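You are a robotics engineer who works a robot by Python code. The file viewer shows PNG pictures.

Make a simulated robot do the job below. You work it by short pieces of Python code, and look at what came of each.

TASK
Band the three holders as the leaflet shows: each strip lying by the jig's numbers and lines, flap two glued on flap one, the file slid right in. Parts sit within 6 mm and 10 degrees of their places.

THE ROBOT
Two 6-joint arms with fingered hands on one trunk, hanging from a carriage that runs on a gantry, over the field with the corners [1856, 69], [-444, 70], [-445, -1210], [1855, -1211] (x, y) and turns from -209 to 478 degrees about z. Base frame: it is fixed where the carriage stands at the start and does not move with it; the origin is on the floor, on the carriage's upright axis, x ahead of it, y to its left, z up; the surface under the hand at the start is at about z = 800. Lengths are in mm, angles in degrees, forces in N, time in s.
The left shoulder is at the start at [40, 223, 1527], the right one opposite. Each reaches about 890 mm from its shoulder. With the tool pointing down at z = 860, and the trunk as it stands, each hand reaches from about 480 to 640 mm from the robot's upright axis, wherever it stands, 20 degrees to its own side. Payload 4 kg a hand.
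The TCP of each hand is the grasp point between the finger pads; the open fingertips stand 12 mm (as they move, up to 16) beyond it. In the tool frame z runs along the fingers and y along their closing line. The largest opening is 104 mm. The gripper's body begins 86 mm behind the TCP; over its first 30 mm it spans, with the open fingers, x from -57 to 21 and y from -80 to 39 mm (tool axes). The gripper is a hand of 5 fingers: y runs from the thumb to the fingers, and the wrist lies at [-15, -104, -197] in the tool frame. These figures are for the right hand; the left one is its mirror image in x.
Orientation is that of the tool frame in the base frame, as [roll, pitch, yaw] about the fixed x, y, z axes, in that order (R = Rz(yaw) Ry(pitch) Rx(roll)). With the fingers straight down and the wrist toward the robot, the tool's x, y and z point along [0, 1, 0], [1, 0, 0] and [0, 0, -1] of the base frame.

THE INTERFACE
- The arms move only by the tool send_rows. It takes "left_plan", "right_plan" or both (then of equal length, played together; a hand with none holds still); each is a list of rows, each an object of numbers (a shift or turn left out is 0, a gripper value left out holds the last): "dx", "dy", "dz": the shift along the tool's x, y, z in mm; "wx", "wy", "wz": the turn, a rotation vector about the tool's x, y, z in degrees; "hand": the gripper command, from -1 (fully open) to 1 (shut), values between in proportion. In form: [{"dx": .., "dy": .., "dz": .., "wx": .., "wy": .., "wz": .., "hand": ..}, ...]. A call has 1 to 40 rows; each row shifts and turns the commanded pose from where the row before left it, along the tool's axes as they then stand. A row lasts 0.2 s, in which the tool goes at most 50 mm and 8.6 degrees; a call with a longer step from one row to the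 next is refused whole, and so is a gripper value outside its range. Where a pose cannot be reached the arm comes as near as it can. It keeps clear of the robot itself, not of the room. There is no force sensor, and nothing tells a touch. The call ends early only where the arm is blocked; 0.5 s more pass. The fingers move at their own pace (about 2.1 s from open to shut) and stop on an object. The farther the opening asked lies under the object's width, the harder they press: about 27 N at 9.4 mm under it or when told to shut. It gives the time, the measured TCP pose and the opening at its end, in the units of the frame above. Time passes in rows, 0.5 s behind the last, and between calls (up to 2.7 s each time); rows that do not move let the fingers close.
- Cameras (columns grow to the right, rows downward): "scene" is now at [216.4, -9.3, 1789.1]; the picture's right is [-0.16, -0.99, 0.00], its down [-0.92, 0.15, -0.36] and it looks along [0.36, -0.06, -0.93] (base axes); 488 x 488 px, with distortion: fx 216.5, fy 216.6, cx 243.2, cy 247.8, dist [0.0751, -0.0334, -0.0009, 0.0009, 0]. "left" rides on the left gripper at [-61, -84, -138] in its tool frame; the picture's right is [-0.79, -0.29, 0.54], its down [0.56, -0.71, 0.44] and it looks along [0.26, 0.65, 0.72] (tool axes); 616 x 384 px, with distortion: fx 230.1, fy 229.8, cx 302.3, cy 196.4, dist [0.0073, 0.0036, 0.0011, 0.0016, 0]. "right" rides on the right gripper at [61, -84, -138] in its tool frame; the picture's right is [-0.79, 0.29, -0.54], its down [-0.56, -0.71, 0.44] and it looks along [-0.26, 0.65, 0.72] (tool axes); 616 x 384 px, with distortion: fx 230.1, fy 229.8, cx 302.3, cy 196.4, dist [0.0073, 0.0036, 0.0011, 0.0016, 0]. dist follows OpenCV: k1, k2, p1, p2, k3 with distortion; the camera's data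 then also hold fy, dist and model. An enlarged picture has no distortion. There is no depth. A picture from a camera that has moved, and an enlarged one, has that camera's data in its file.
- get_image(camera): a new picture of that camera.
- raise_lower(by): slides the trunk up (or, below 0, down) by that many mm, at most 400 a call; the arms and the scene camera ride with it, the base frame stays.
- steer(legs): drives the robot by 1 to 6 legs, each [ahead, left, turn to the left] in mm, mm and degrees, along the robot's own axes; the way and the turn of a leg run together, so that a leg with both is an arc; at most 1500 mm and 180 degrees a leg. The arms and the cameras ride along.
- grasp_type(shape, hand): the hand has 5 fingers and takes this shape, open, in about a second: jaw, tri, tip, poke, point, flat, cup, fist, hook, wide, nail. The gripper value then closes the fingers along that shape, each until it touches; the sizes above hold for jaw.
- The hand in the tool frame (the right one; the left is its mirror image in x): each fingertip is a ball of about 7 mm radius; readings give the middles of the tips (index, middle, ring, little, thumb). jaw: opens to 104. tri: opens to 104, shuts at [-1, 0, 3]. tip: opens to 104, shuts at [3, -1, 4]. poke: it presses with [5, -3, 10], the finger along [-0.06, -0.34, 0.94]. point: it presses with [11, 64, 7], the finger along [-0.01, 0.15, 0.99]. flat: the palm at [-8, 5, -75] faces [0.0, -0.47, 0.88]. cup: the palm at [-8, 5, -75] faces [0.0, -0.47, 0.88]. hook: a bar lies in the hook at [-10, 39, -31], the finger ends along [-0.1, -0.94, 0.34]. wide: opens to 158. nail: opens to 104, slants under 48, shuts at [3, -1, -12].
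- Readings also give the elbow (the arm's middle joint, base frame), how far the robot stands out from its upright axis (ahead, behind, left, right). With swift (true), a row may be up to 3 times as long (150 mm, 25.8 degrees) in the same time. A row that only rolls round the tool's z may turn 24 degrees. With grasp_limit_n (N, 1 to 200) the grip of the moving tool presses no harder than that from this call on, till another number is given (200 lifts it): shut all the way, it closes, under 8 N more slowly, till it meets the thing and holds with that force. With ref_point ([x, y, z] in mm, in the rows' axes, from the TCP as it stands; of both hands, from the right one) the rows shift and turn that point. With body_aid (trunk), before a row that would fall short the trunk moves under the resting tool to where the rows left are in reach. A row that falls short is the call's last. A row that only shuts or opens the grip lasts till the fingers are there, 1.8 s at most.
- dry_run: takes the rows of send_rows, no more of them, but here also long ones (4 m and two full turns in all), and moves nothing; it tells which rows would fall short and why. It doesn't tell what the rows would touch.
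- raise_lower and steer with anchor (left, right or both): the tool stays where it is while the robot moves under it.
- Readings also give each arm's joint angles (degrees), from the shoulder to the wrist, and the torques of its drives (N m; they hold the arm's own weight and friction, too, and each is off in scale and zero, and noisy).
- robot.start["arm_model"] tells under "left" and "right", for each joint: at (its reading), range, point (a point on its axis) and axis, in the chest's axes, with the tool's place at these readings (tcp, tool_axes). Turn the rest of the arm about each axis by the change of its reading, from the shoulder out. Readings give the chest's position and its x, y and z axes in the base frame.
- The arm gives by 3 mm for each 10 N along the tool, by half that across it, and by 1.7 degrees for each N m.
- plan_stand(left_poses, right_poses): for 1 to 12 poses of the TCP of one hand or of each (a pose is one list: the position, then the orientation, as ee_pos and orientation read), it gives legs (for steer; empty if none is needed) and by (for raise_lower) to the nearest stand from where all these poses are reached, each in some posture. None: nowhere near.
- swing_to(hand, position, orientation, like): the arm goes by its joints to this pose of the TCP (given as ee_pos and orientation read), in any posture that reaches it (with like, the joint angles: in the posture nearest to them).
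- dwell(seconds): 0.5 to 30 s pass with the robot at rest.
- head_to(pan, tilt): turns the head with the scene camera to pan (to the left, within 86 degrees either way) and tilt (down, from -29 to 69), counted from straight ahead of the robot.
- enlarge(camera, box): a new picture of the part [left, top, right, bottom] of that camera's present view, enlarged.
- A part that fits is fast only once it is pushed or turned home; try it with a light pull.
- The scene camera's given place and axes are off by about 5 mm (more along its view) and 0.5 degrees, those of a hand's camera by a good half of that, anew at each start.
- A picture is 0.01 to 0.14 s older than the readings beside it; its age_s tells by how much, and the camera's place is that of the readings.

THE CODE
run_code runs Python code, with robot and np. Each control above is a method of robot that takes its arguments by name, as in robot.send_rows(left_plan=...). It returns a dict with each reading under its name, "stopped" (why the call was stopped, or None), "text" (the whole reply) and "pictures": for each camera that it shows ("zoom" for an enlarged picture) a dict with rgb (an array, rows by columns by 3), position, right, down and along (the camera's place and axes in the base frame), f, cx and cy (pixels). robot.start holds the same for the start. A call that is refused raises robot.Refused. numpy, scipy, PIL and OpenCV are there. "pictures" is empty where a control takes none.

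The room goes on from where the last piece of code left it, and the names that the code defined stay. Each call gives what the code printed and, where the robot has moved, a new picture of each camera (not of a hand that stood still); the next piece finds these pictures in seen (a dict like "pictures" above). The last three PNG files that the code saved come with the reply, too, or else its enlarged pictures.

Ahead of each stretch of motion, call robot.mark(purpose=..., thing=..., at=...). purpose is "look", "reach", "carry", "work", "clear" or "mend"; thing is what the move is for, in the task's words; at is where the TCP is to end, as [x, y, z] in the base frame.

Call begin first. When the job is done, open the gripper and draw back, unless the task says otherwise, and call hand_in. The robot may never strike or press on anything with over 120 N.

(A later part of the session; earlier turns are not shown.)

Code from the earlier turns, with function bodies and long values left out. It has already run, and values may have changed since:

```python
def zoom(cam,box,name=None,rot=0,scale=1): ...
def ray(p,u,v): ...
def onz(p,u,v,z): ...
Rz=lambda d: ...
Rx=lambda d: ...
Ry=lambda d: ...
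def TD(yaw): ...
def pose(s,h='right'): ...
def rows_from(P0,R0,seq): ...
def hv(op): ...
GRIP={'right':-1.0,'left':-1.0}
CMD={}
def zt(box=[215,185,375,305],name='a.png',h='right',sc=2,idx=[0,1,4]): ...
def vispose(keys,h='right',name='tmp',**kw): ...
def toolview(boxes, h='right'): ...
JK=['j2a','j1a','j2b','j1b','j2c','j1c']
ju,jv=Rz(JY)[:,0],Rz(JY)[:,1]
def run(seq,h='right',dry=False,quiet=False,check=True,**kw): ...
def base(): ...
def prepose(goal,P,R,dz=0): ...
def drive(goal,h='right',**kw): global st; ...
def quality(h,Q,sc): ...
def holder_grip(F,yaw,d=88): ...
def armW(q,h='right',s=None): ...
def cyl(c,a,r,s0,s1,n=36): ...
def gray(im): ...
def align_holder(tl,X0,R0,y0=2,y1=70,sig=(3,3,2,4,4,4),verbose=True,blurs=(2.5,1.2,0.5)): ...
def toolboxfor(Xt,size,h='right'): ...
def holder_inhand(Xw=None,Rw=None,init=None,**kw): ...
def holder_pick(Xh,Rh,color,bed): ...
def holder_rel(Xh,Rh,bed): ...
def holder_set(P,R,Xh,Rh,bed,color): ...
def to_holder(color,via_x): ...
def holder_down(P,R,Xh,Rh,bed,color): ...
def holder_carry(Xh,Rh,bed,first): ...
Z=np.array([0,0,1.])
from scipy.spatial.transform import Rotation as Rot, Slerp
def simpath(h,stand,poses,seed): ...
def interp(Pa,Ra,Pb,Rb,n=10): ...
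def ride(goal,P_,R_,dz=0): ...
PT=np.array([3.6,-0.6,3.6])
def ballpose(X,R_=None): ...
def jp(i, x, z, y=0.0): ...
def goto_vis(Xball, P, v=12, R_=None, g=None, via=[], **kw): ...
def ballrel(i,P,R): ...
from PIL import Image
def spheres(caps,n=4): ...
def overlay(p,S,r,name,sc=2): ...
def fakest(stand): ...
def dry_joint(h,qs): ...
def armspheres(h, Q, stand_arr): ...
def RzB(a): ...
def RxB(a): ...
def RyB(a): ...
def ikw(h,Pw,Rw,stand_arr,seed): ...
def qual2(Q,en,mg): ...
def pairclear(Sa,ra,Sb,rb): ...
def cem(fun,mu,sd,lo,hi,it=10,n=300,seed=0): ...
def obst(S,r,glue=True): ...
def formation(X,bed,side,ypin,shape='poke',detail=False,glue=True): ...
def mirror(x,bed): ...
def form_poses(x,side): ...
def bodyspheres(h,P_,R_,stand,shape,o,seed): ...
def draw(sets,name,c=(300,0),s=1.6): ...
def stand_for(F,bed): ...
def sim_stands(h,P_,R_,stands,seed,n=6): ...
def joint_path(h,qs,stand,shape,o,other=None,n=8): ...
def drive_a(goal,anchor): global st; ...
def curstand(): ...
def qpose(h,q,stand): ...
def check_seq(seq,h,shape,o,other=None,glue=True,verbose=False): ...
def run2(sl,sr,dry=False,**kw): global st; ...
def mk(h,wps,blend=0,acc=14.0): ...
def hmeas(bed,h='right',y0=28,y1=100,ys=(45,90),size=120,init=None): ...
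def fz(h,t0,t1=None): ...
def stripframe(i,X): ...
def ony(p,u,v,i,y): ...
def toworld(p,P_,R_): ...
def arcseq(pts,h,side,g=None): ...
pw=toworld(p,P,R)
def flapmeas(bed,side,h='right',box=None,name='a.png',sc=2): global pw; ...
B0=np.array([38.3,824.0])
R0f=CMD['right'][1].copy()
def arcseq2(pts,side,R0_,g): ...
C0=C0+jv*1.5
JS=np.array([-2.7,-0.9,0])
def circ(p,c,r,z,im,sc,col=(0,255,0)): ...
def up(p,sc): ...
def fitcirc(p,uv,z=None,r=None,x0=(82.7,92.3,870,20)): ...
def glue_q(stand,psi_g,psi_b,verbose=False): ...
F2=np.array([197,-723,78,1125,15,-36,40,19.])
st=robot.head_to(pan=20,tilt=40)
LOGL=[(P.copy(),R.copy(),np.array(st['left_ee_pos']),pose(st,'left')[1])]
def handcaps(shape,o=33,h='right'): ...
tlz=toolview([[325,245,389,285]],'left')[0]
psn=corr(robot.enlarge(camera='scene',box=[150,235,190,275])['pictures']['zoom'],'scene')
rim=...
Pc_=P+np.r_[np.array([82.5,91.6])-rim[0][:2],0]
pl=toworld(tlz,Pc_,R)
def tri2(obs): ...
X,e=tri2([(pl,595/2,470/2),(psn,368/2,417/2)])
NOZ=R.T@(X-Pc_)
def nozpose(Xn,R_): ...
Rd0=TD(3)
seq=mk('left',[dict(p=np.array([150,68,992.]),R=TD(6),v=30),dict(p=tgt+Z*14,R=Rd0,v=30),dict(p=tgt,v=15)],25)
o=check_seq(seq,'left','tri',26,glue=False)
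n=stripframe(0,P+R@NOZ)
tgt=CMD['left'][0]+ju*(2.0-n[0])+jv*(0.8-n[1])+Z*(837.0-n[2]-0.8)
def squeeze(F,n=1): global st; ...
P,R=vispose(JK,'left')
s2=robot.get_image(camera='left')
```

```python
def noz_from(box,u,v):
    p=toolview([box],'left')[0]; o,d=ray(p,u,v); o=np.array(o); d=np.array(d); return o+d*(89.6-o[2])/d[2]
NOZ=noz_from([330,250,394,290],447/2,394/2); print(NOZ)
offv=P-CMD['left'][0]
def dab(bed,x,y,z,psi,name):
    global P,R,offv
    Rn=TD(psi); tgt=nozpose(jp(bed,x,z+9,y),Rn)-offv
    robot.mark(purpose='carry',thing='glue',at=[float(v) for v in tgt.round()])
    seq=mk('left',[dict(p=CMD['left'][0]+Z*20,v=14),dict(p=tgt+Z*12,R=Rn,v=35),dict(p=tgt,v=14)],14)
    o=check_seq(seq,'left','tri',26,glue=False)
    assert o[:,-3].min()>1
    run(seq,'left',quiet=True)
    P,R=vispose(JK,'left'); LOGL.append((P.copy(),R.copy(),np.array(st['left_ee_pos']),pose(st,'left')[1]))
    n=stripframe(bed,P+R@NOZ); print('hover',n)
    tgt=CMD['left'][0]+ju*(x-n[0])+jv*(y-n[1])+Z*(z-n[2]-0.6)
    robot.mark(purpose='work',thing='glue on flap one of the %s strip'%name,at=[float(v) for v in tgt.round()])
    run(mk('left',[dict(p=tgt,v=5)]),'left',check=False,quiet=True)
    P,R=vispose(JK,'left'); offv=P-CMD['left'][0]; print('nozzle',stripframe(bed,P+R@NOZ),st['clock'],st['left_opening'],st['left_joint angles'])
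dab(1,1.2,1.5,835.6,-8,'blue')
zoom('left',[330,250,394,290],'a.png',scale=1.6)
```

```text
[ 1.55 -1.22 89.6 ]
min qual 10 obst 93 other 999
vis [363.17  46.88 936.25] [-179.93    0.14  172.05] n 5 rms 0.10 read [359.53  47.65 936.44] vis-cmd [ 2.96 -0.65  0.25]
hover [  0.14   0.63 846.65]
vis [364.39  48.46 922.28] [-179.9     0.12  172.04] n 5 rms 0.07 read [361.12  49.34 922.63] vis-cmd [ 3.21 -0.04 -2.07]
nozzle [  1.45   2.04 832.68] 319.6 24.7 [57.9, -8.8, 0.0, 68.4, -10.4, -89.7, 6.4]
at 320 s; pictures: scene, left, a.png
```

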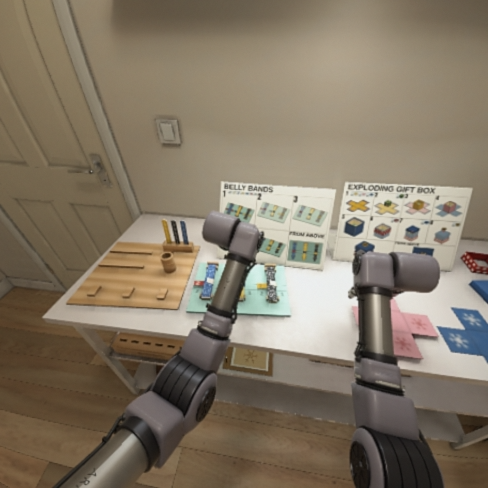

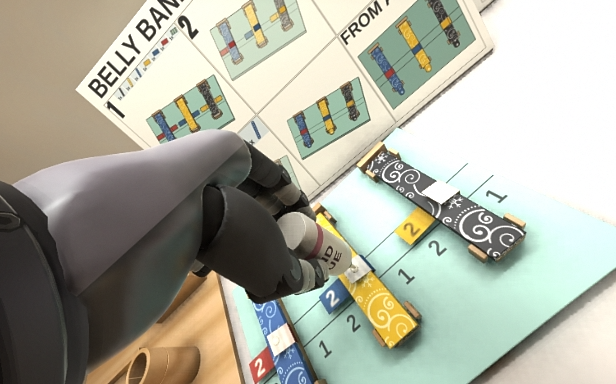

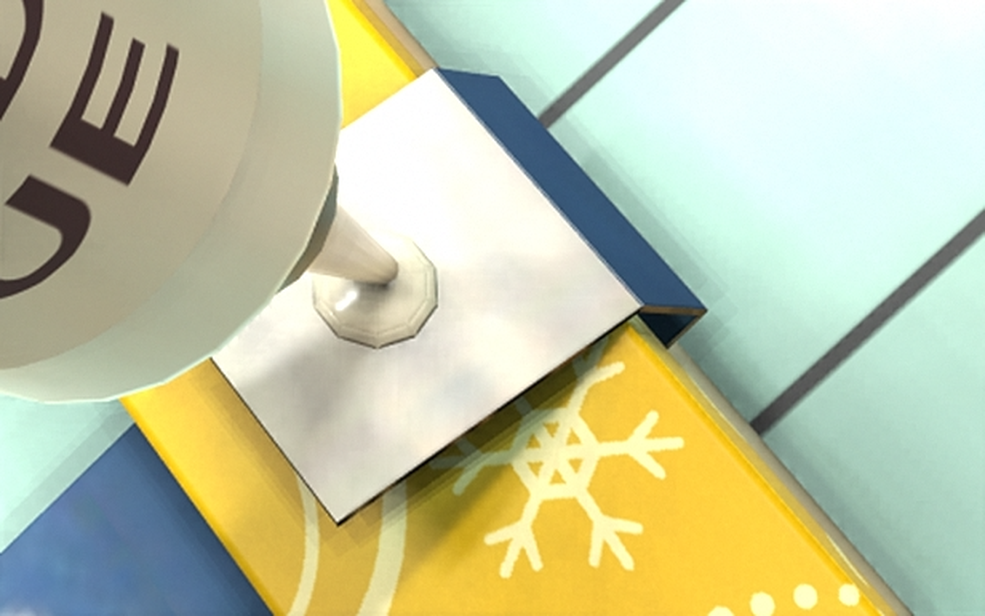

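```python
dab(2,0.8,0.5,834.6,-20,'yellow')
zoom('left',[330,250,394,290],'a.png',scale=1.6)
```

```text
min qual 7 obst 92 other 999
vis [474.42  56.16 934.37] [-180.      0.06  160.3 ] n 3 rms 0.01 read [469.5   56.11 934.35] vis-cmd [ 3.91 -0.59 -0.9 ]
hover [  1.53  -0.17 844.76]
vis [474.2   56.76 923.31] [179.91   0.16 160.09] n 3 rms 0.04 read [470.25  57.95 922.96] vis-cmd [ 4.48 -0.59 -1.2 ]
nozzle [  1.57   0.5  833.7 ] 323.6 24.9 [65.5, -16.3, 0.0, 51.3, -9.5, -80.4, 3.2]
at 324 s; pictures: scene, left, a.png
```

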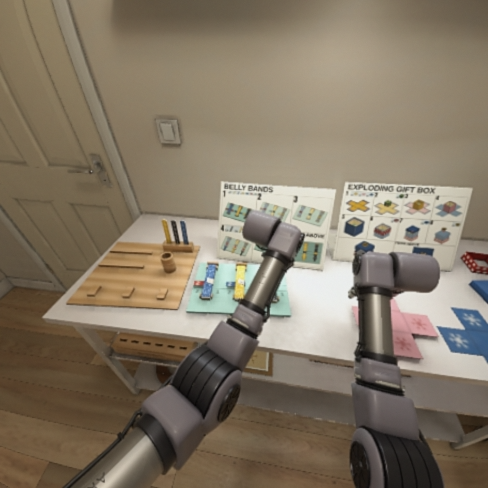

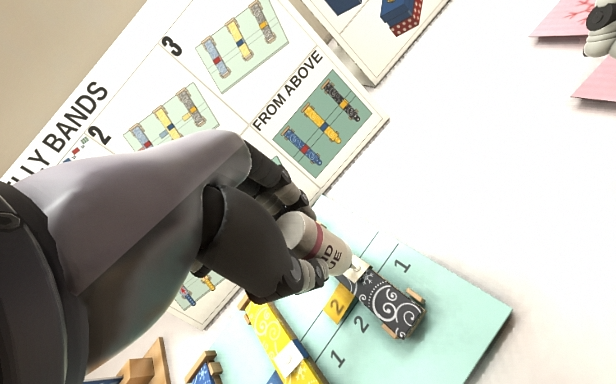

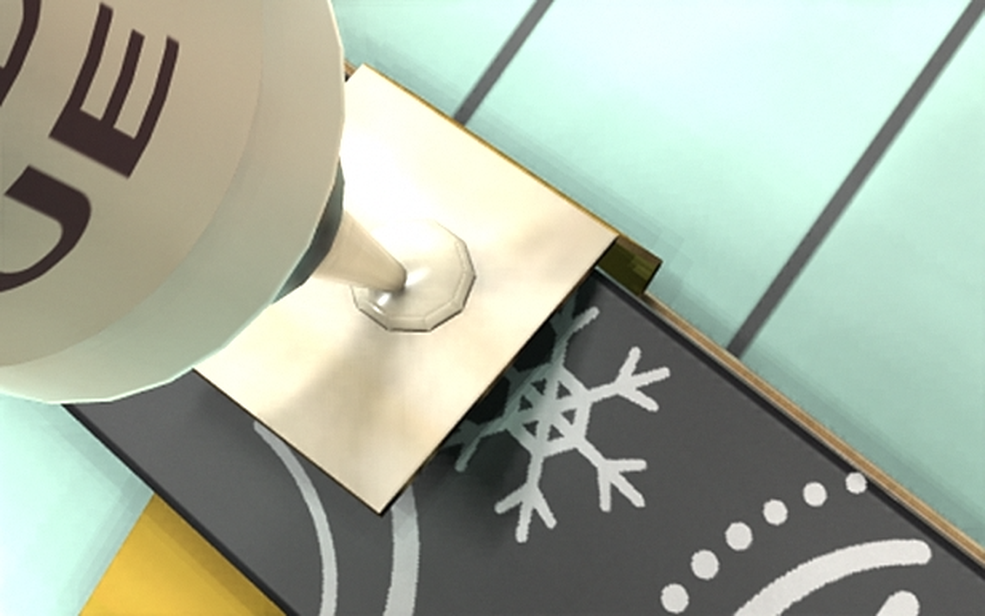

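```python
best=None
for dx in (-10,10,30):
  for y in (-705,-697,-690):
    Fx=F2.copy(); Fx[0]+=dx; Fx[1]=y; Fx[3]=1112
    qf=formation(Fx[None],0,-1,-49,'poke',True); 
    qg=max((glue_q(Fx[:4],a,(0,0,0))[:2].min(),a) for a in (-10,-5,0))
    s=min(qf['qpin'][0],qf['qfold'][0],qg[0]+1)
    if best is None or s>best[0]: best=(s,Fx,qg,qf['qpin'],qf['qfold'])
print(best)
if best[0]>4:
    F2=best[1]; psi=best[2][1]
    robot.mark(purpose='carry',thing='glue',at=[81,92,907])
    Pc,Rc=CMD['left']
    run(mk('left',[dict(p=Pc+Z*15,v=12),dict(p=Pc+Z*45-ju*20-jv*10,v=25)],8),'left',quiet=True)
    drive(tuple(F2[:3]))
    Rn=TD(psi); AX=np.array([1.0,-1.0,0]); CUP=np.array([81.0,91.8])
    hov=np.r_[CUP,981.]-Rn@AX
    seq=mk('left',[dict(p=hov+np.array([40,-15,5.]),R=Rn,v=40),dict(p=hov,v=25)],20)
    o=check_seq(seq,'left','tri',26,glue=False)
    run(seq,'left')
    P,R=pose(st,'left'); pl=toworld(toolview([[320,240,400,290]],'left')[0],P,R)
    im=up(pl,2)
    for r_,z_ in ((22,878.5),(17,878.5)): circ(pl,CUP,r_,z_,im,2)
    Image.fromarray(im).save('a.png'); print(P+R@NOZ)
```

```text
(np.float64(4.860584527742443), array([ 207., -705.,   78., 1112.,   15.,  -36.,   40.,   19.]), (np.float64(7.430697644190808), -10), array([4.86]), array([7.14]))
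base [ 205.6 -702.8   77.6] None
min qual 8 obst 75 other 999
stopped: None | t 329.5 | pos [81.0, 93.0, 982.4] ori [-179.8, 0.0, 170.0] open 24.3 tri
   q [71.6, 1.6, 0.0, 52.2, -0.1, -86.9, 0.9] chest [203.9, -705.3, 1113.0] tips [[-6.7, 19.5, 4.0], [10.2, 18.9, 3.7], [27.1, -5.1, -63.8], [43.1, -8.4, -68.7], [-0.1, -22.2, 3.1]]
   rows 7 meas-cmd [-1.16  0.39  1.4 ] rot [-0.2   0.03  0.  ]
[ 79.21  91.76 892.8 ]
at 330 s; pictures: scene, right, left, a.png
```

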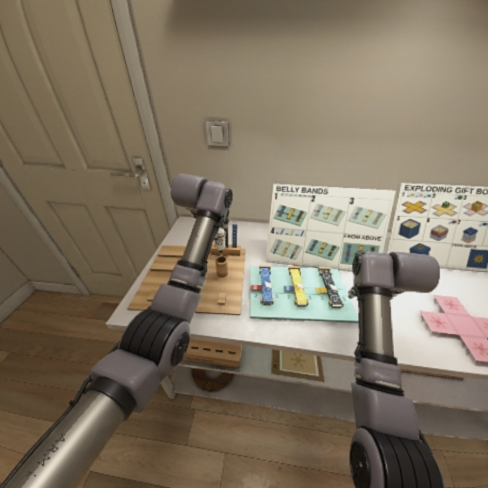

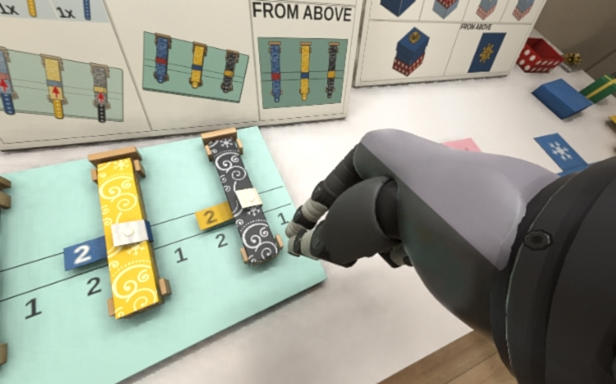

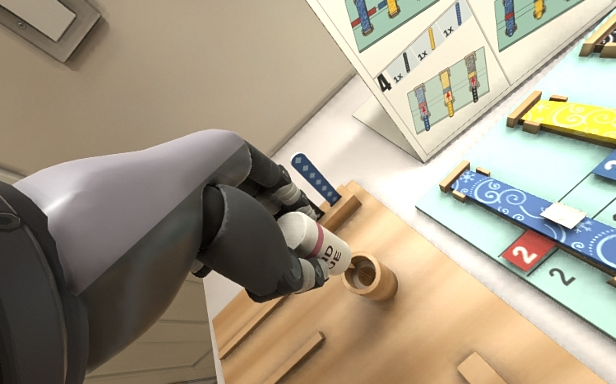

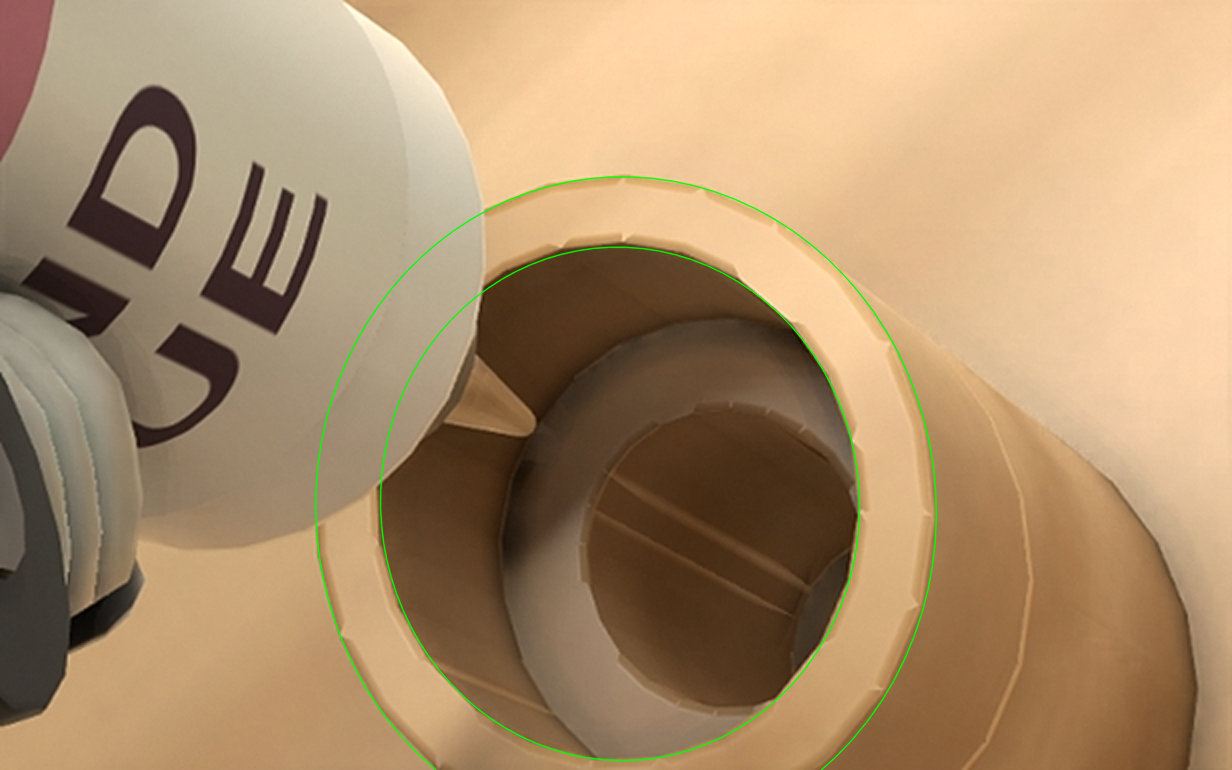

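```python
Pc,Rc=CMD['left']; tq0=list(st['left_joint torques'])
dn=Pc+np.array([0.6,-0.3,0]); dn[2]=906.3
run(mk('left',[dict(p=dn+Z*30,v=18),dict(p=dn+Z*4,v=10),dict(p=dn,v=4)]),'left',check=False)
f=fz('left',tq0); print(f)
if abs(st['left_ee_pos'][2]-907)<3.5:
    robot.mark(purpose='clear',thing='glue',at=[81,92,960])
    run([(dn,Rc,hv(46))],'left',check=False,quiet=True)
    run(mk('left',[dict(p=dn+Z*52,v=25,g=hv(52))]),'left',check=False,quiet=True)
    st=robot.grasp_type(shape='tip',hand='left'); GRIP['left']=-1
    st=robot.grasp_type(shape='poke',hand='right'); GRIP['right']=-1
    RPn,RFl=form_poses(F2,-1); TIPR=np.array([5.1,-0.6,3.0]); PTL=PT*np.array([-1,1,1])
    tF=jp(0,-41.5,841,0)+JS-RFl@PTL; tP=jp(0,1,849,-46)+JS-RPn@TIPR
    s_=Slerp([0,1],Rot.from_matrix([CMD['left'][1],RFl]))
    sl=mk('left',[dict(p=np.array([175,50,950.]),R=s_(0.5).as_matrix(),g=hv(50),v=35),dict(p=tF+Z*25,R=RFl,g=hv(28.5),v=35),dict(p=tF,v=14)],25)
    s_=Slerp([0,1],Rot.from_matrix([CMD['right'][1],RPn]))
    sr=mk('right',[dict(p=tP+np.array([50,-10,35.]),R=s_(0.9).as_matrix(),v=30,w=8),dict(p=tP,R=RPn,v=20,w=8)],25)
    ol=check_seq(sl,'left','tip',50); orr=check_seq(sr,'right','poke',0); print(ol[:,-3:-1].round().T,orr[:,-3:-1].round().T)
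    if min(ol[:,-3].min(),orr[:,-3].min())>1 and ol[:-3,-2].min()>12 and orr[:,-2].min()>7:
        robot.mark(purpose='reach',thing='flap two of the red strip',at=[float(v) for v in tF.round()])
        run2(sl,sr,grasp_limit_n=2.2)
        P,R=vispose(JK,'left'); LOGL.append((P.copy(),R.copy(),np.array(st['left_ee_pos']),pose(st,'left')[1]))
        flapmeas(0,-1,h='left',box=[226,150,466,330],name='a.png')
        zt(box=[246,160,426,300],name='b.png',h='left')
```

```text
stopped: None | t 333.4 | pos [84.2, 93.7, 906.6] ori [-179.9, -0.1, 170.0] open 22.7 tri
   q [63.6, 1.4, 0.0, 53.8, -0.2, -80.5, 1.2] chest [203.7, -705.4, 1113.1] tips [[-6.7, 19.5, 4.0], [10.2, 18.9, 3.7], [27.2, -6.1, -63.1], [42.8, -8.2, -68.5], [-0.1, -22.2, 3.1]]
   rows 7 meas-cmd [1.44 1.39 0.3 ] rot [-0.08  0.12  0.  ]
(array([ 0.71,  0.03,  0.  ,  0.4 , -0.04,  0.11,  0.01]), array([ 2.2,  nan,  nan,  2.1,  3. , -0. ,  nan]))
min qual 12 obst 15 other 999
min qual 4 obst 9 other 999
[[12. 16. 19. 19. 21. 18. 15. 14. 14.]
 [21. 29. 51. 44. 32. 36. 31. 21. 15.]] [[15. 18. 14. 11.  9.  7.  6.  6.  6.  6.  5.  4.  4.]
 [51. 51. 53. 56. 49. 47. 47. 47. 47. 40. 27. 16.  9.]]
left [203.9, 30.1, 844.4] meas-cmd [0.4 0.8 1.2] open 29.6 tq [21.24, -2.43, 0.05, 7.21, -0.77, 0.68, -0.03]
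right [260.9, -10.9, 846.9] meas-cmd [ 0.8 -1.5 -1.7] open 0.1 tq [17.09, -5.74, 0.37, 6.42, 0.36, 0.44, 0.11]
vis [209.72  30.2  843.29] [-178.03   18.57 -163.2 ] n 1 rms 0.00 read [205.32  30.38 843.81] vis-cmd [6.22 0.95 0.05]
at 342 s; pictures: scene, right, left, a.png, b.png
```

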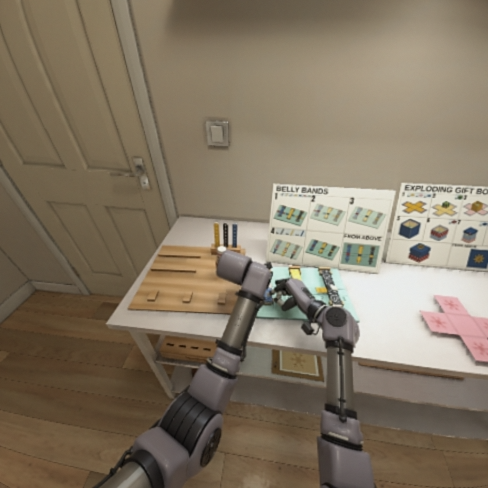

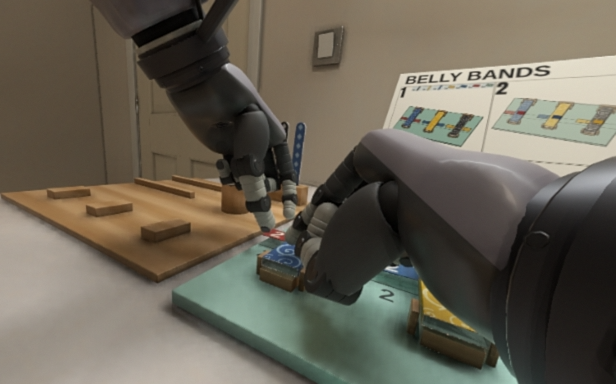

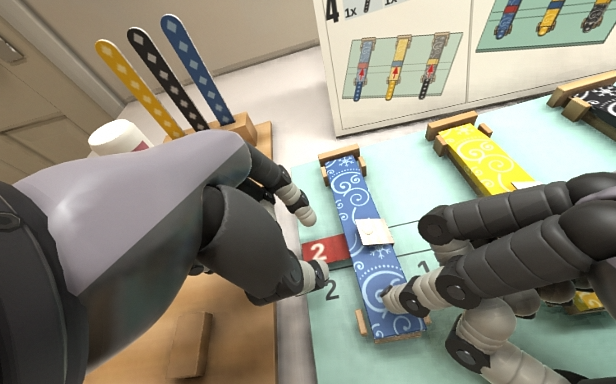

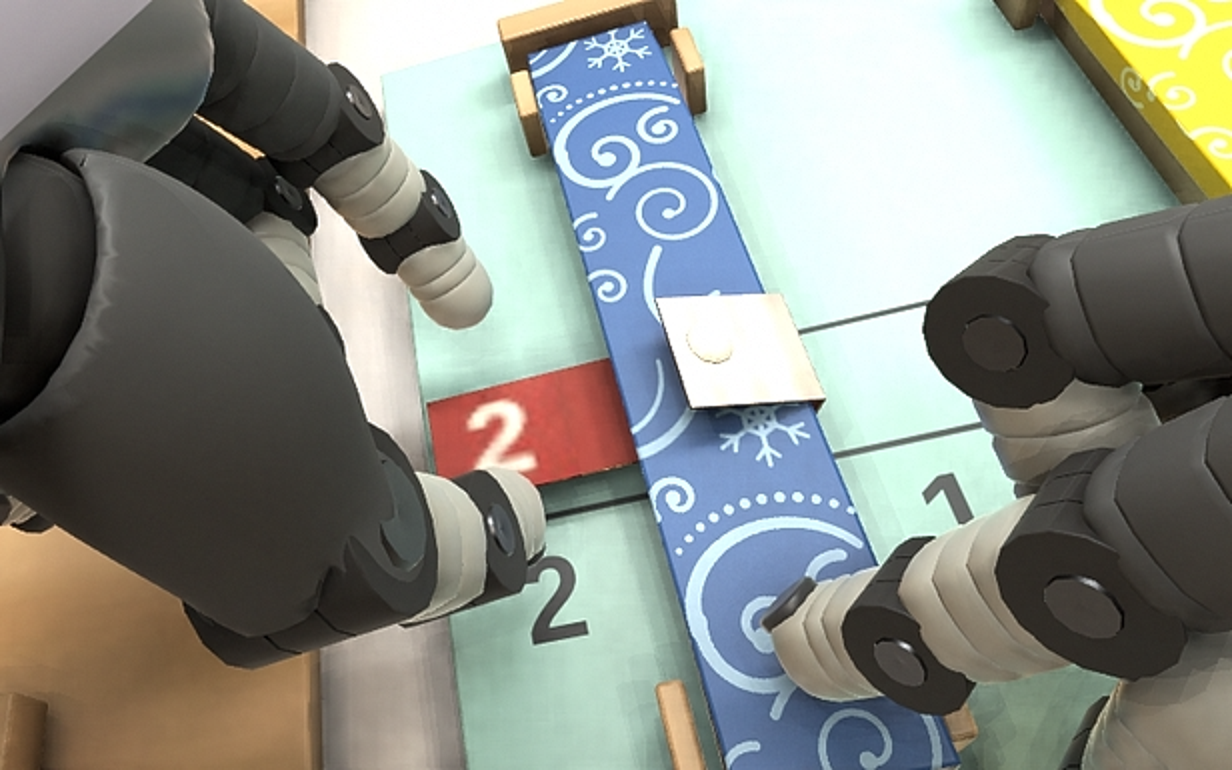

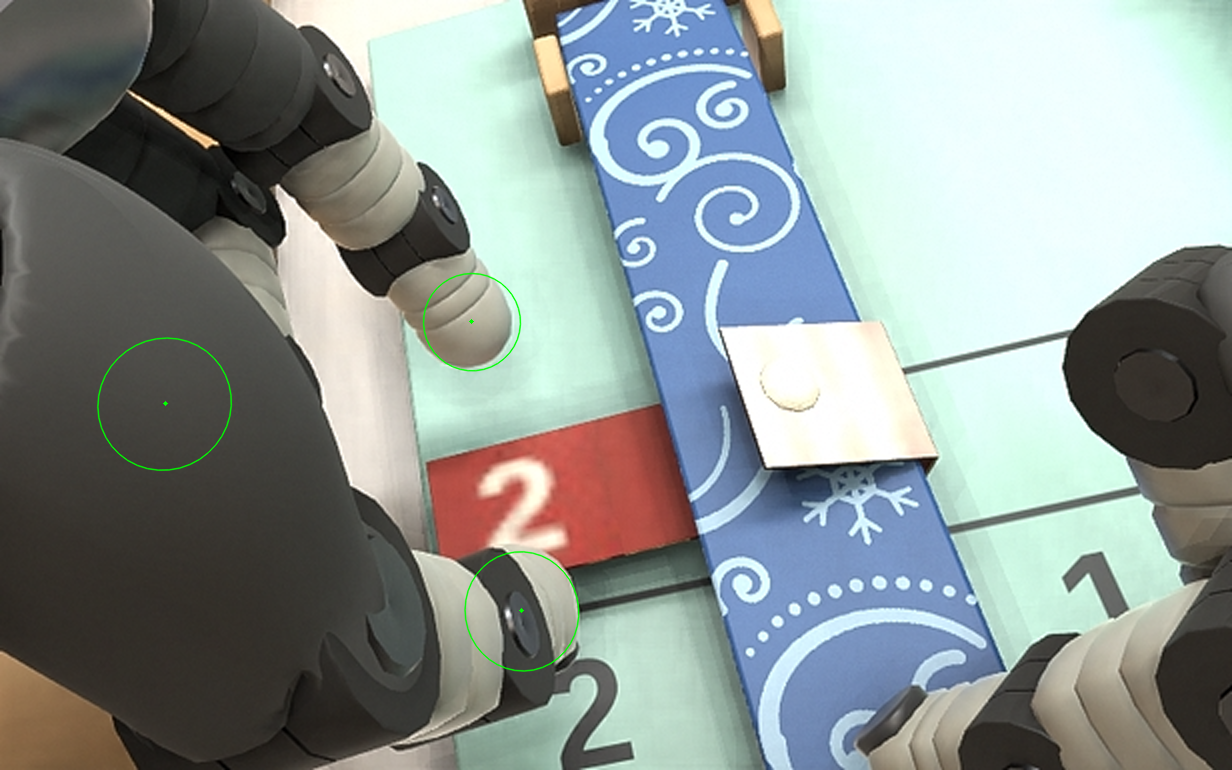

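```python
def ballrelL(i,P,R):
    T=np.array(st['left_fingertips']); return np.array([stripframe(i,P+R@T[k]) for k in (0,4)])
pts=np.array([stripframe(0,onz(pw,u/2,v/2,822.6)) for u,v in ((427,402),(608,360),(535,485),(637,461))]); print(pts.round(1).tolist())
def flap2_grab(bed,xb,yc,name,pinx=1.0):
    global C0,B0,R0f,tq0R,P,R
    tq0R=list(st['right_joint torques']); tq0L_=list(st['left_joint torques'])
    bm=ballrelL(bed,P,R).mean(0); print('balls',bm)
    C0=CMD['left'][0]+ju*(xb-bm[0])+jv*(yc-bm[1])+Z*(821-bm[2]); B0=np.array([-xb,821.]); R0f=CMD['left'][1].copy()
    Pr,Rr=pose(st,'right'); bR=stripframe(bed,Pr+Rr@TIPR-JS); print('pin',bR)
    pin=CMD['right'][0]+ju*(pinx-bR[0])+jv*(-46-bR[1])+Z*(830.3-bR[2])
    robot.mark(purpose='work',thing='flap two of the %s strip'%name,at=[float(v) for v in C0.round()])
    run2(mk('left',[dict(p=C0+Z*9,v=9),dict(p=C0+Z*2.5,v=6),dict(p=C0-Z*1.0,v=3)]),mk('right',[dict(p=pin+Z*8,v=8),dict(p=pin,v=3.5)]))
    for k in range(2):
        if st['left_joint torques'][5]<tq0L_[5]-0.17: break
        run2([(CMD['left'][0]-Z*1.0,R0f,GRIP['left'])],[])
    print('pin force',fz('right',tq0R)[1])
    Pc=CMD['left'][0]
    run2([(Pc+Z*0.6,R0f,hv(14)),(Pc+Z*1.1,R0f,hv(14))],[],grasp_limit_n=2.2)
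    if st['left_opening']>23.5:
        run2([(Pc+Z*1.8,R0f,hv(14)),(Pc+Z*2.3,R0f,hv(14))],[])
    print(st['left_fingertips'][0],st['left_fingertips'][4])
    zoom('right',[236,190,336,270],'c.png',scale=1.4)
    if st['left_opening']<23.5:
        r=-xb-16.2
        pts=[(-xb,823.5,0)]+[(16.2+(r-0.6*t/45)*np.cos(np.radians(t))+2.5*np.sin(np.radians(t)),822.3+(r-0.6*t/45)*np.sin(np.radians(t))-2.5*np.cos(np.radians(t)),0) for t in (15,25,35,45)]
        run2(arcseq2(pts,-1,R0f,hv(14)),[])
    print(fz('right',tq0R)[1],st['left_fingertips'][0],st['left_fingertips'][4],st['clock'])
    zt(box=[246,160,426,300],name='a.png',h='left')
    zoom('right',[236,180,336,260],'b.png',scale=1.6)
flap2_grab(0,-41.5,pts[:,1].mean(),'red')
```

```text
[[-51.3, 10.0, 822.6], [-15.4, 10.1, 822.6], [-33.5, -10.8, 822.6], [-14.8, -10.4, 822.6]]
balls [-38.14  -0.78 841.61]
pin [  1.65 -47.59 847.32]
left [199.5, 30.6, 824.0] meas-cmd [-0.6  1.2  2.4] open 29.8 tq [18.76, -2.4, -0.1, 5.51, -0.61, 0.5, -0.06]
right [259.1, -7.6, 834.2] meas-cmd [-0.2  0.2  2.7] open 0.1 tq [15.43, -4.48, 0.28, 5.04, -0.08, 0.22, 0.0]
pin force [2.5 5.4 nan 3.2 2.8 2.5 3.7]
left [199.2, 30.2, 824.4] meas-cmd [-0.9  0.8  1.7] open 17.5 tq [19.2, -2.37, -0.08, 6.39, -0.87, 0.36, -0.12]
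right [259.3, -7.5, 834.1] meas-cmd [-0.   0.3  2.6] open 0.1 tq [15.34, -4.87, 0.2, 4.89, -0.03, 0.24, 0.03]
[-6.8, 14.5, 3.7] [-0.1, -18.1, 2.5]
left [207.7, 31.4, 837.7] meas-cmd [ 1.6  1.4 -1.9] open 13.7 tq [21.0, -2.84, -0.11, 7.5, -0.89, 0.71, -0.04]
right [259.4, -7.7, 834.0] meas-cmd [0.1 0.1 2.5] open 0.1 tq [16.1, -5.14, 0.18, 5.03, 0.03, 0.27, 0.02]
[1.5 2.6 nan 3.2 2.1 1.9 3. ] [-7.5, 13.1, 3.7] [-0.6, -14.9, 3.9] 345.9
at 346 s; pictures: scene, right, left, c.png, a.png, b.png
```

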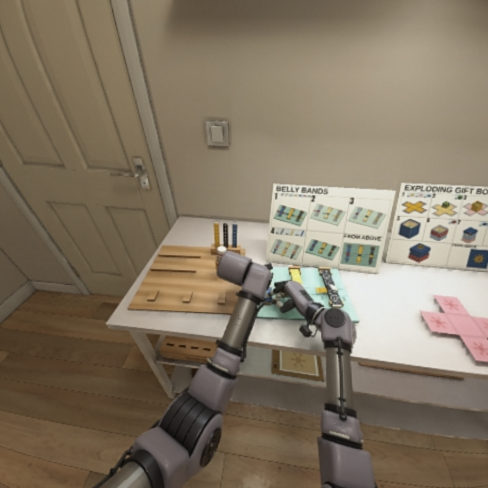

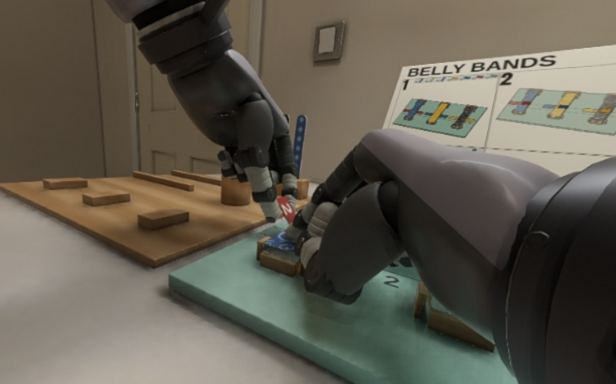

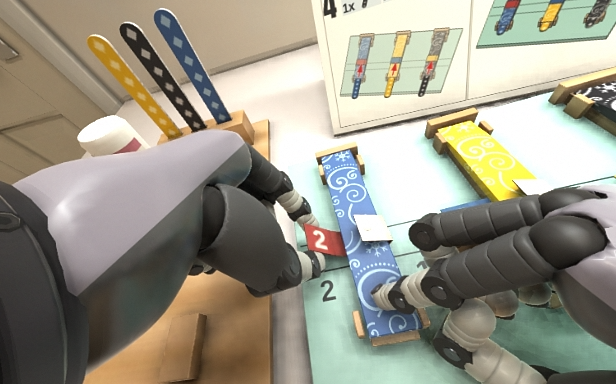

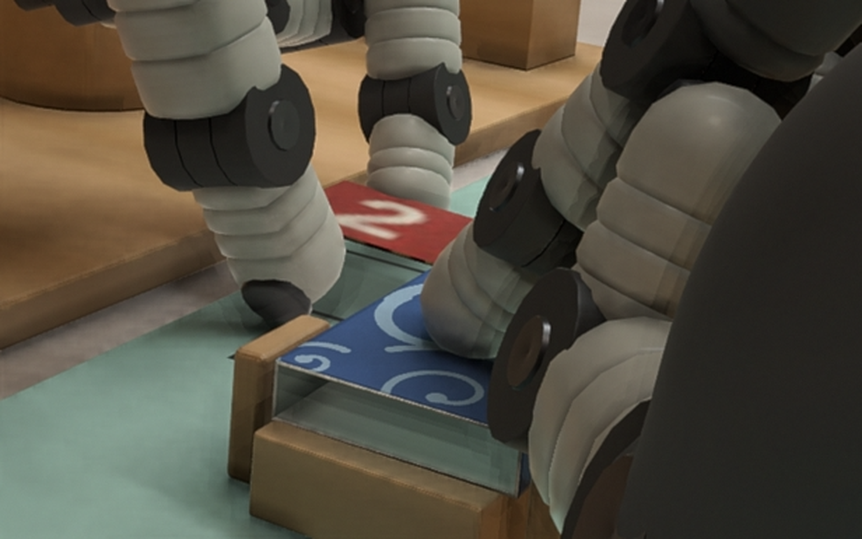

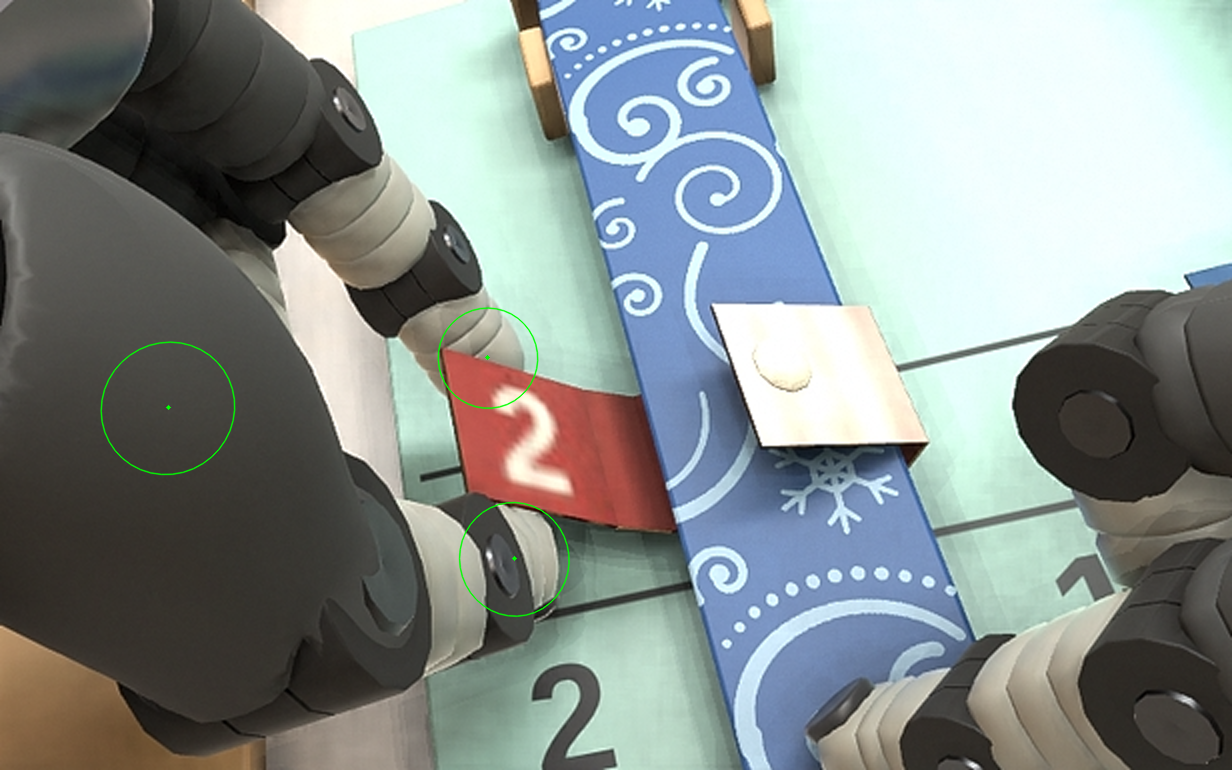

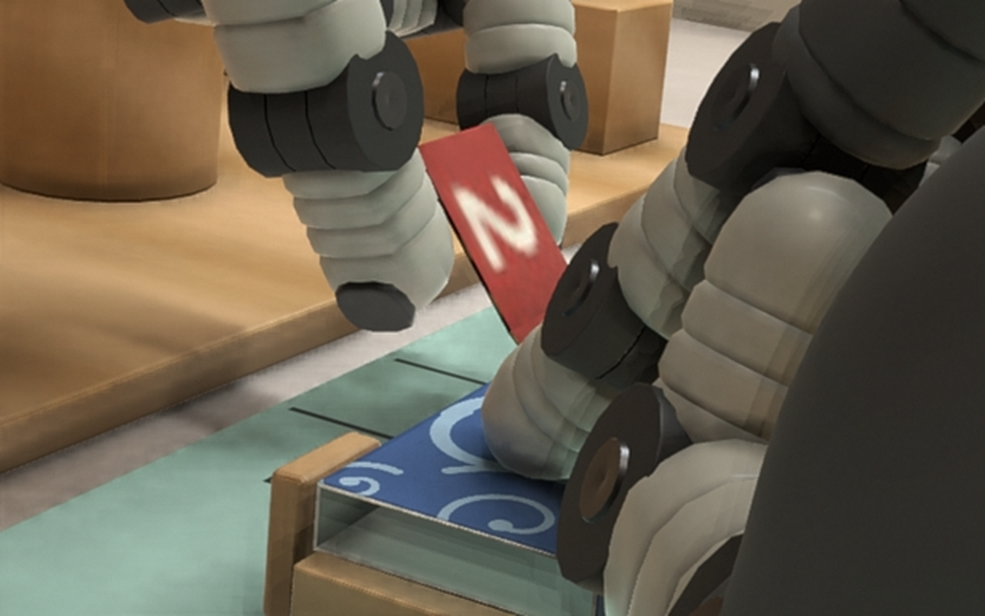

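```python
def flap2_close(bed,hold=14,xp=-0.5,zp=832.5):
    global P,R
    pts=[(33,839.5,0),(30.5,841,0),(27,842,1),(22.5,843,2),(17.5,844.5,3),(12.5,845.5,4),(7.5,845.5,5),(3.5,844,5),(1,841.5,5),(xp,838,5),(xp,835,5),(xp,zp,5)]
    sl=arcseq2(pts,-1,R0f,hv(2))
    f=np.nanmedian(fz('right',tq0R)[1]); dz=float(np.clip((6-f)*0.7,0,3))
    sr=mk('right',[dict(p=CMD['right'][0]-Z*(dz+0.01),v=3)])
    t=robot.dry_run(left_plan=rows_from(*CMD['left'],sl))['text'].split('\n')[0]; print(t)
    assert 'every row' in t
    tqL=list(st['left_joint torques'])
    run2(sl+[sl[-1]]*hold,sr,grasp_limit_n=2.2)
    print('press',fz('left',tqL)[1],'pin',fz('right',tq0R)[1],st['clock'])
    zt(box=[266,190,416,300],name='a.png',h='left')
    run2(arcseq2([(xp,839,5),(xp+3,848,4),(xp+14,856,3)],-1,R0f,hv(2)),[])
    P,R=vispose(JK,'left')
    flapmeas(bed,-1,h='left',box=[296,205,396,285],name='b.png')
    zoom('right',[246,190,346,270],'c.png',scale=1.6)
flap2_close(0)
```

```text
every row is in reach
left [240.6, 37.3, 841.5] meas-cmd [-1.3  3.6  7.4] open 0.0 tq [15.45, -4.0, 0.1, 3.83, -0.15, -0.16, -0.14]
right [260.1, -5.0, 833.0] meas-cmd [0.8 2.8 4. ] open 0.1 tq [13.88, -3.93, 0.16, 3.56, -0.54, -0.3, -0.02]
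press [  8.  -19.2   nan   9.2  17.6   7.6   nan] pin [4.9 7.7 nan 6.6 5.7 8.6 4.3] 351.6
left [228.3, 32.9, 857.1] meas-cmd [ 0.4  0.6 -0.5] open 0.0 tq [22.11, -2.29, -0.07, 7.44, -0.82, 0.57, -0.08]
right [260.0, -5.0, 832.4] meas-cmd [0.7 2.8 3.4] open 0.1 tq [13.08, -3.72, 0.15, 3.61, -0.59, -0.33, -0.1]
vis [231.64  33.94 855.64] [-174.8    18.77 -163.31] n 1 rms 0.00 read [227.3   34.28 856.46] vis-cmd [ 3.7   1.67 -1.95]
at 353 s; pictures: scene, left, a.png, b.png, c.png
```

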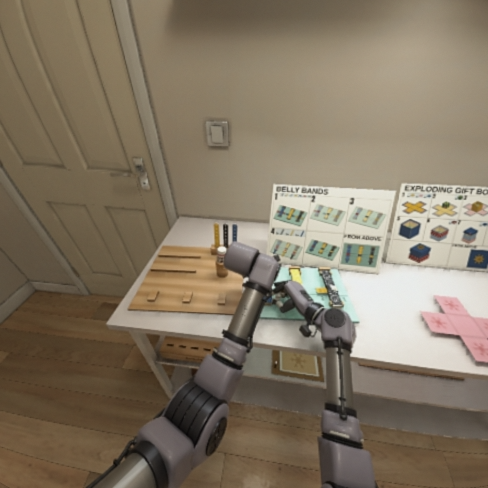

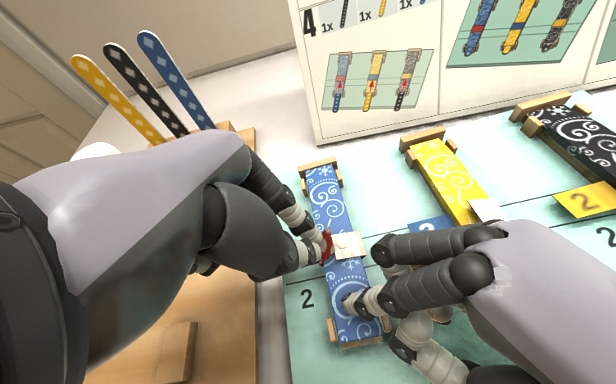

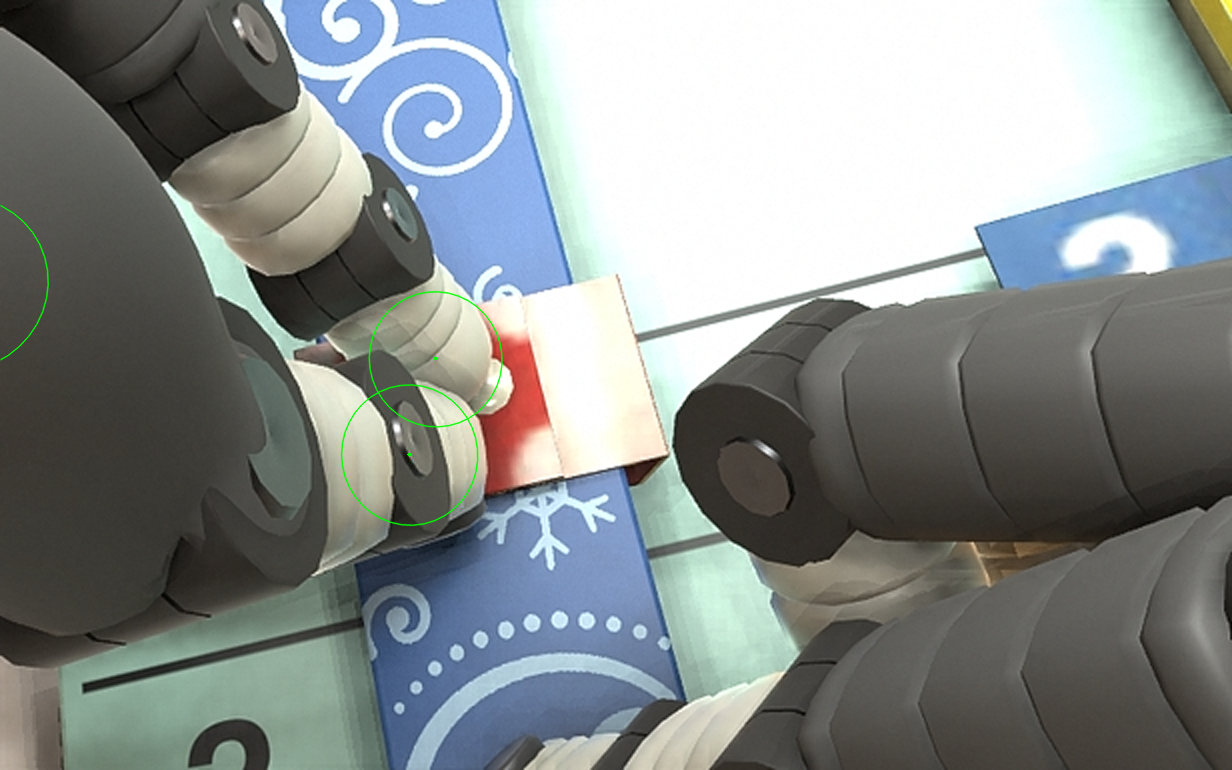

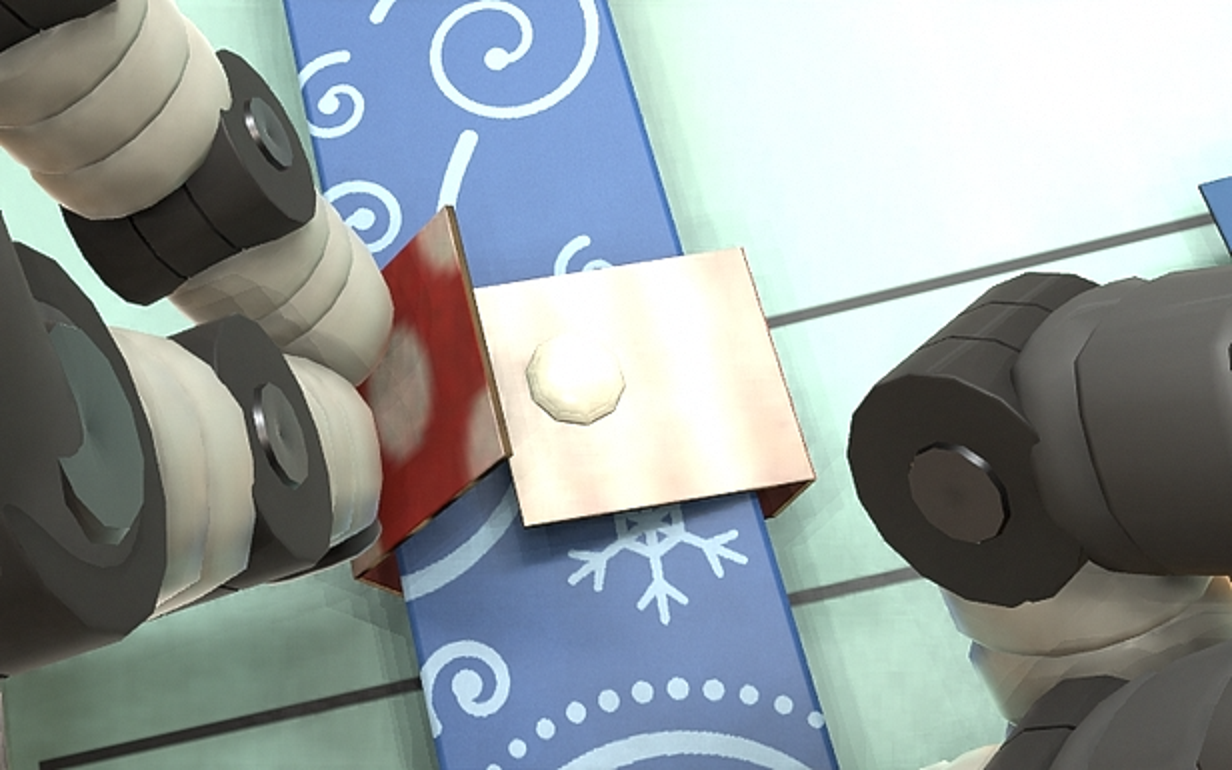

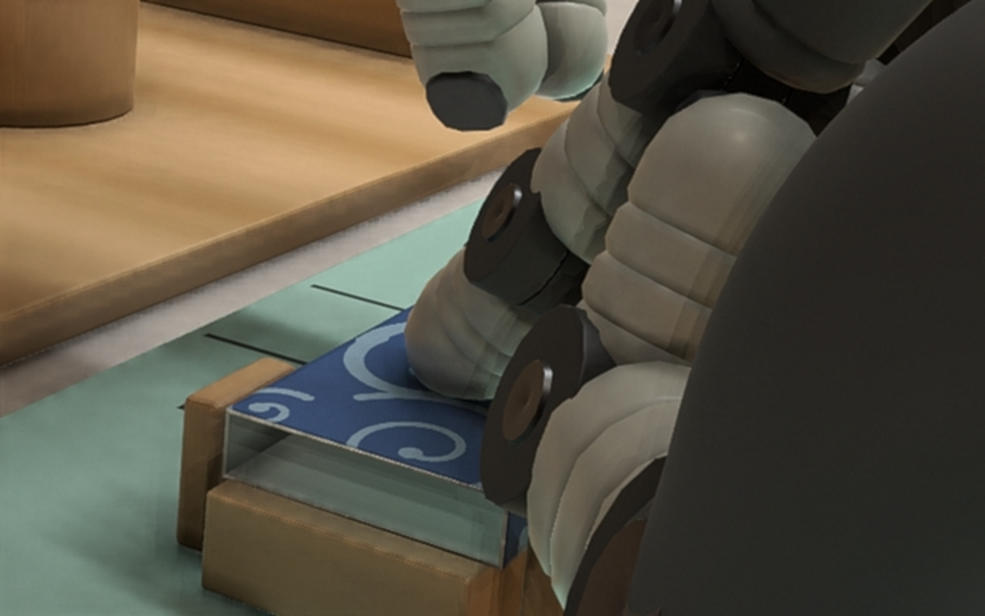

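```python
for nm,(u,v),ys in (('f1 end near',(527,525),(-10,-10.5)),('f1 B near',(815,478),(-10,-10.5)),('f1 B far',(742,248),(11,10.5)),('f1 A near',(775,515),(-10,-10.5)),('f2 end near',(508,455),(-10,-10.5)),('f2 end far',(450,207),(11,10.5)),('f2 B near',(355,573),(-10,-10.5)),('f2 A near',(400,595),(-10,-10.5))):
    print(nm,[ony(pw,u/2,v/2,0,y).round(1).tolist() for y in ys])
print('holder',[stripframe(0,onz(pw,u/2,v/2,830.2)).round(1).tolist() for u,v in ((408,600),(290,20),(768,530),(680,250))])
SS=curstand()
def brace_eval(bed,ang,stand,lx=1.0,verbose=False):
    Rb=Rz(ang[0])@TD(0)@Rx(ang[1])@Ry(ang[2]); Pb=jp(bed,22.5,834,-1)+JS-Rb@TIPR
    b=bodyspheres('right',Pb,Rb,stand,'poke',0,[46,-13,0,54,-62,-54,38])
    Rl=RFl@Rx(5); a=bodyspheres('left',jp(bed,lx,838)+JS-Rl@PTL,Rl,stand,'tip',2,[53,-16,0,54,-20,-70,45])
    S,r=b[0],b[1]; keep=np.linalg.norm(S-(Pb+Rb@TIPR),axis=1)>20
    ob=obst(S[keep][None]-JS,r[keep]).min(); cl=pairclear(S[None],r,a[0][None],a[1])[0]
    return round(b[3],1),round(ob,1),round(cl,1)
print(st['right_joint angles'])
for ang in ((15,-36,40),(15,-30,30),(15,-25,25),(25,-25,25),(35,-25,20),(35,-20,15),(45,-25,10),(25,-20,30)):
    print(ang,brace_eval(0,ang,SS))
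```

```text
f1 end near [[-3.0, -10.0, 837.3], [-2.9, -10.5, 838.8]]
f1 B near [[20.1, -10.0, 832.7], [19.9, -10.5, 834.3]]
f1 B far [[20.3, 11.0, 831.7], [20.2, 10.5, 832.8]]
f1 A near [[16.7, -10.0, 825.7], [16.6, -10.5, 827.3]]
f2 end near [[-2.5, -10.0, 853.6], [-2.5, -10.5, 855.0]]
f2 end far [[-2.4, 11.0, 852.8], [-2.4, 10.5, 853.8]]
f2 B near [[-17.4, -10.0, 835.3], [-17.2, -10.5, 836.8]]
f2 A near [[-15.0, -10.0, 827.1], [-14.9, -10.5, 828.7]]
holder [[-14.1, -11.5, 830.2], [-13.9, 45.5, 830.2], [15.5, -12.4, 830.2], [15.3, 12.8, 830.2]]
[42.6, -15.6, 0.0, 61.8, 57.1, -55.4, -33.9]
(15, -36, 40) (np.float64(-12.0), np.float64(-2.8), np.float64(6.4))
(15, -30, 30) (np.float64(5.0), np.float64(7.9), np.float64(6.4))
(15, -25, 25) (np.float64(3.6), np.float64(13.9), np.float64(6.4))
(25, -25, 25) (np.float64(-12.4), np.float64(14.0), np.float64(6.4))
(35, -25, 20) (np.float64(-52.3), np.float64(18.3), np.float64(6.5))
(35, -20, 15) (np.float64(-53.0), np.float64(23.0), np.float64(6.5))
(45, -25, 10) (np.float64(-52.5), np.float64(20.8), np.float64(6.6))
(25, -20, 30) (np.float64(-53.0), np.float64(9.6), np.float64(6.4))
at 353 s; pictures: none, as the robot has not moved
```

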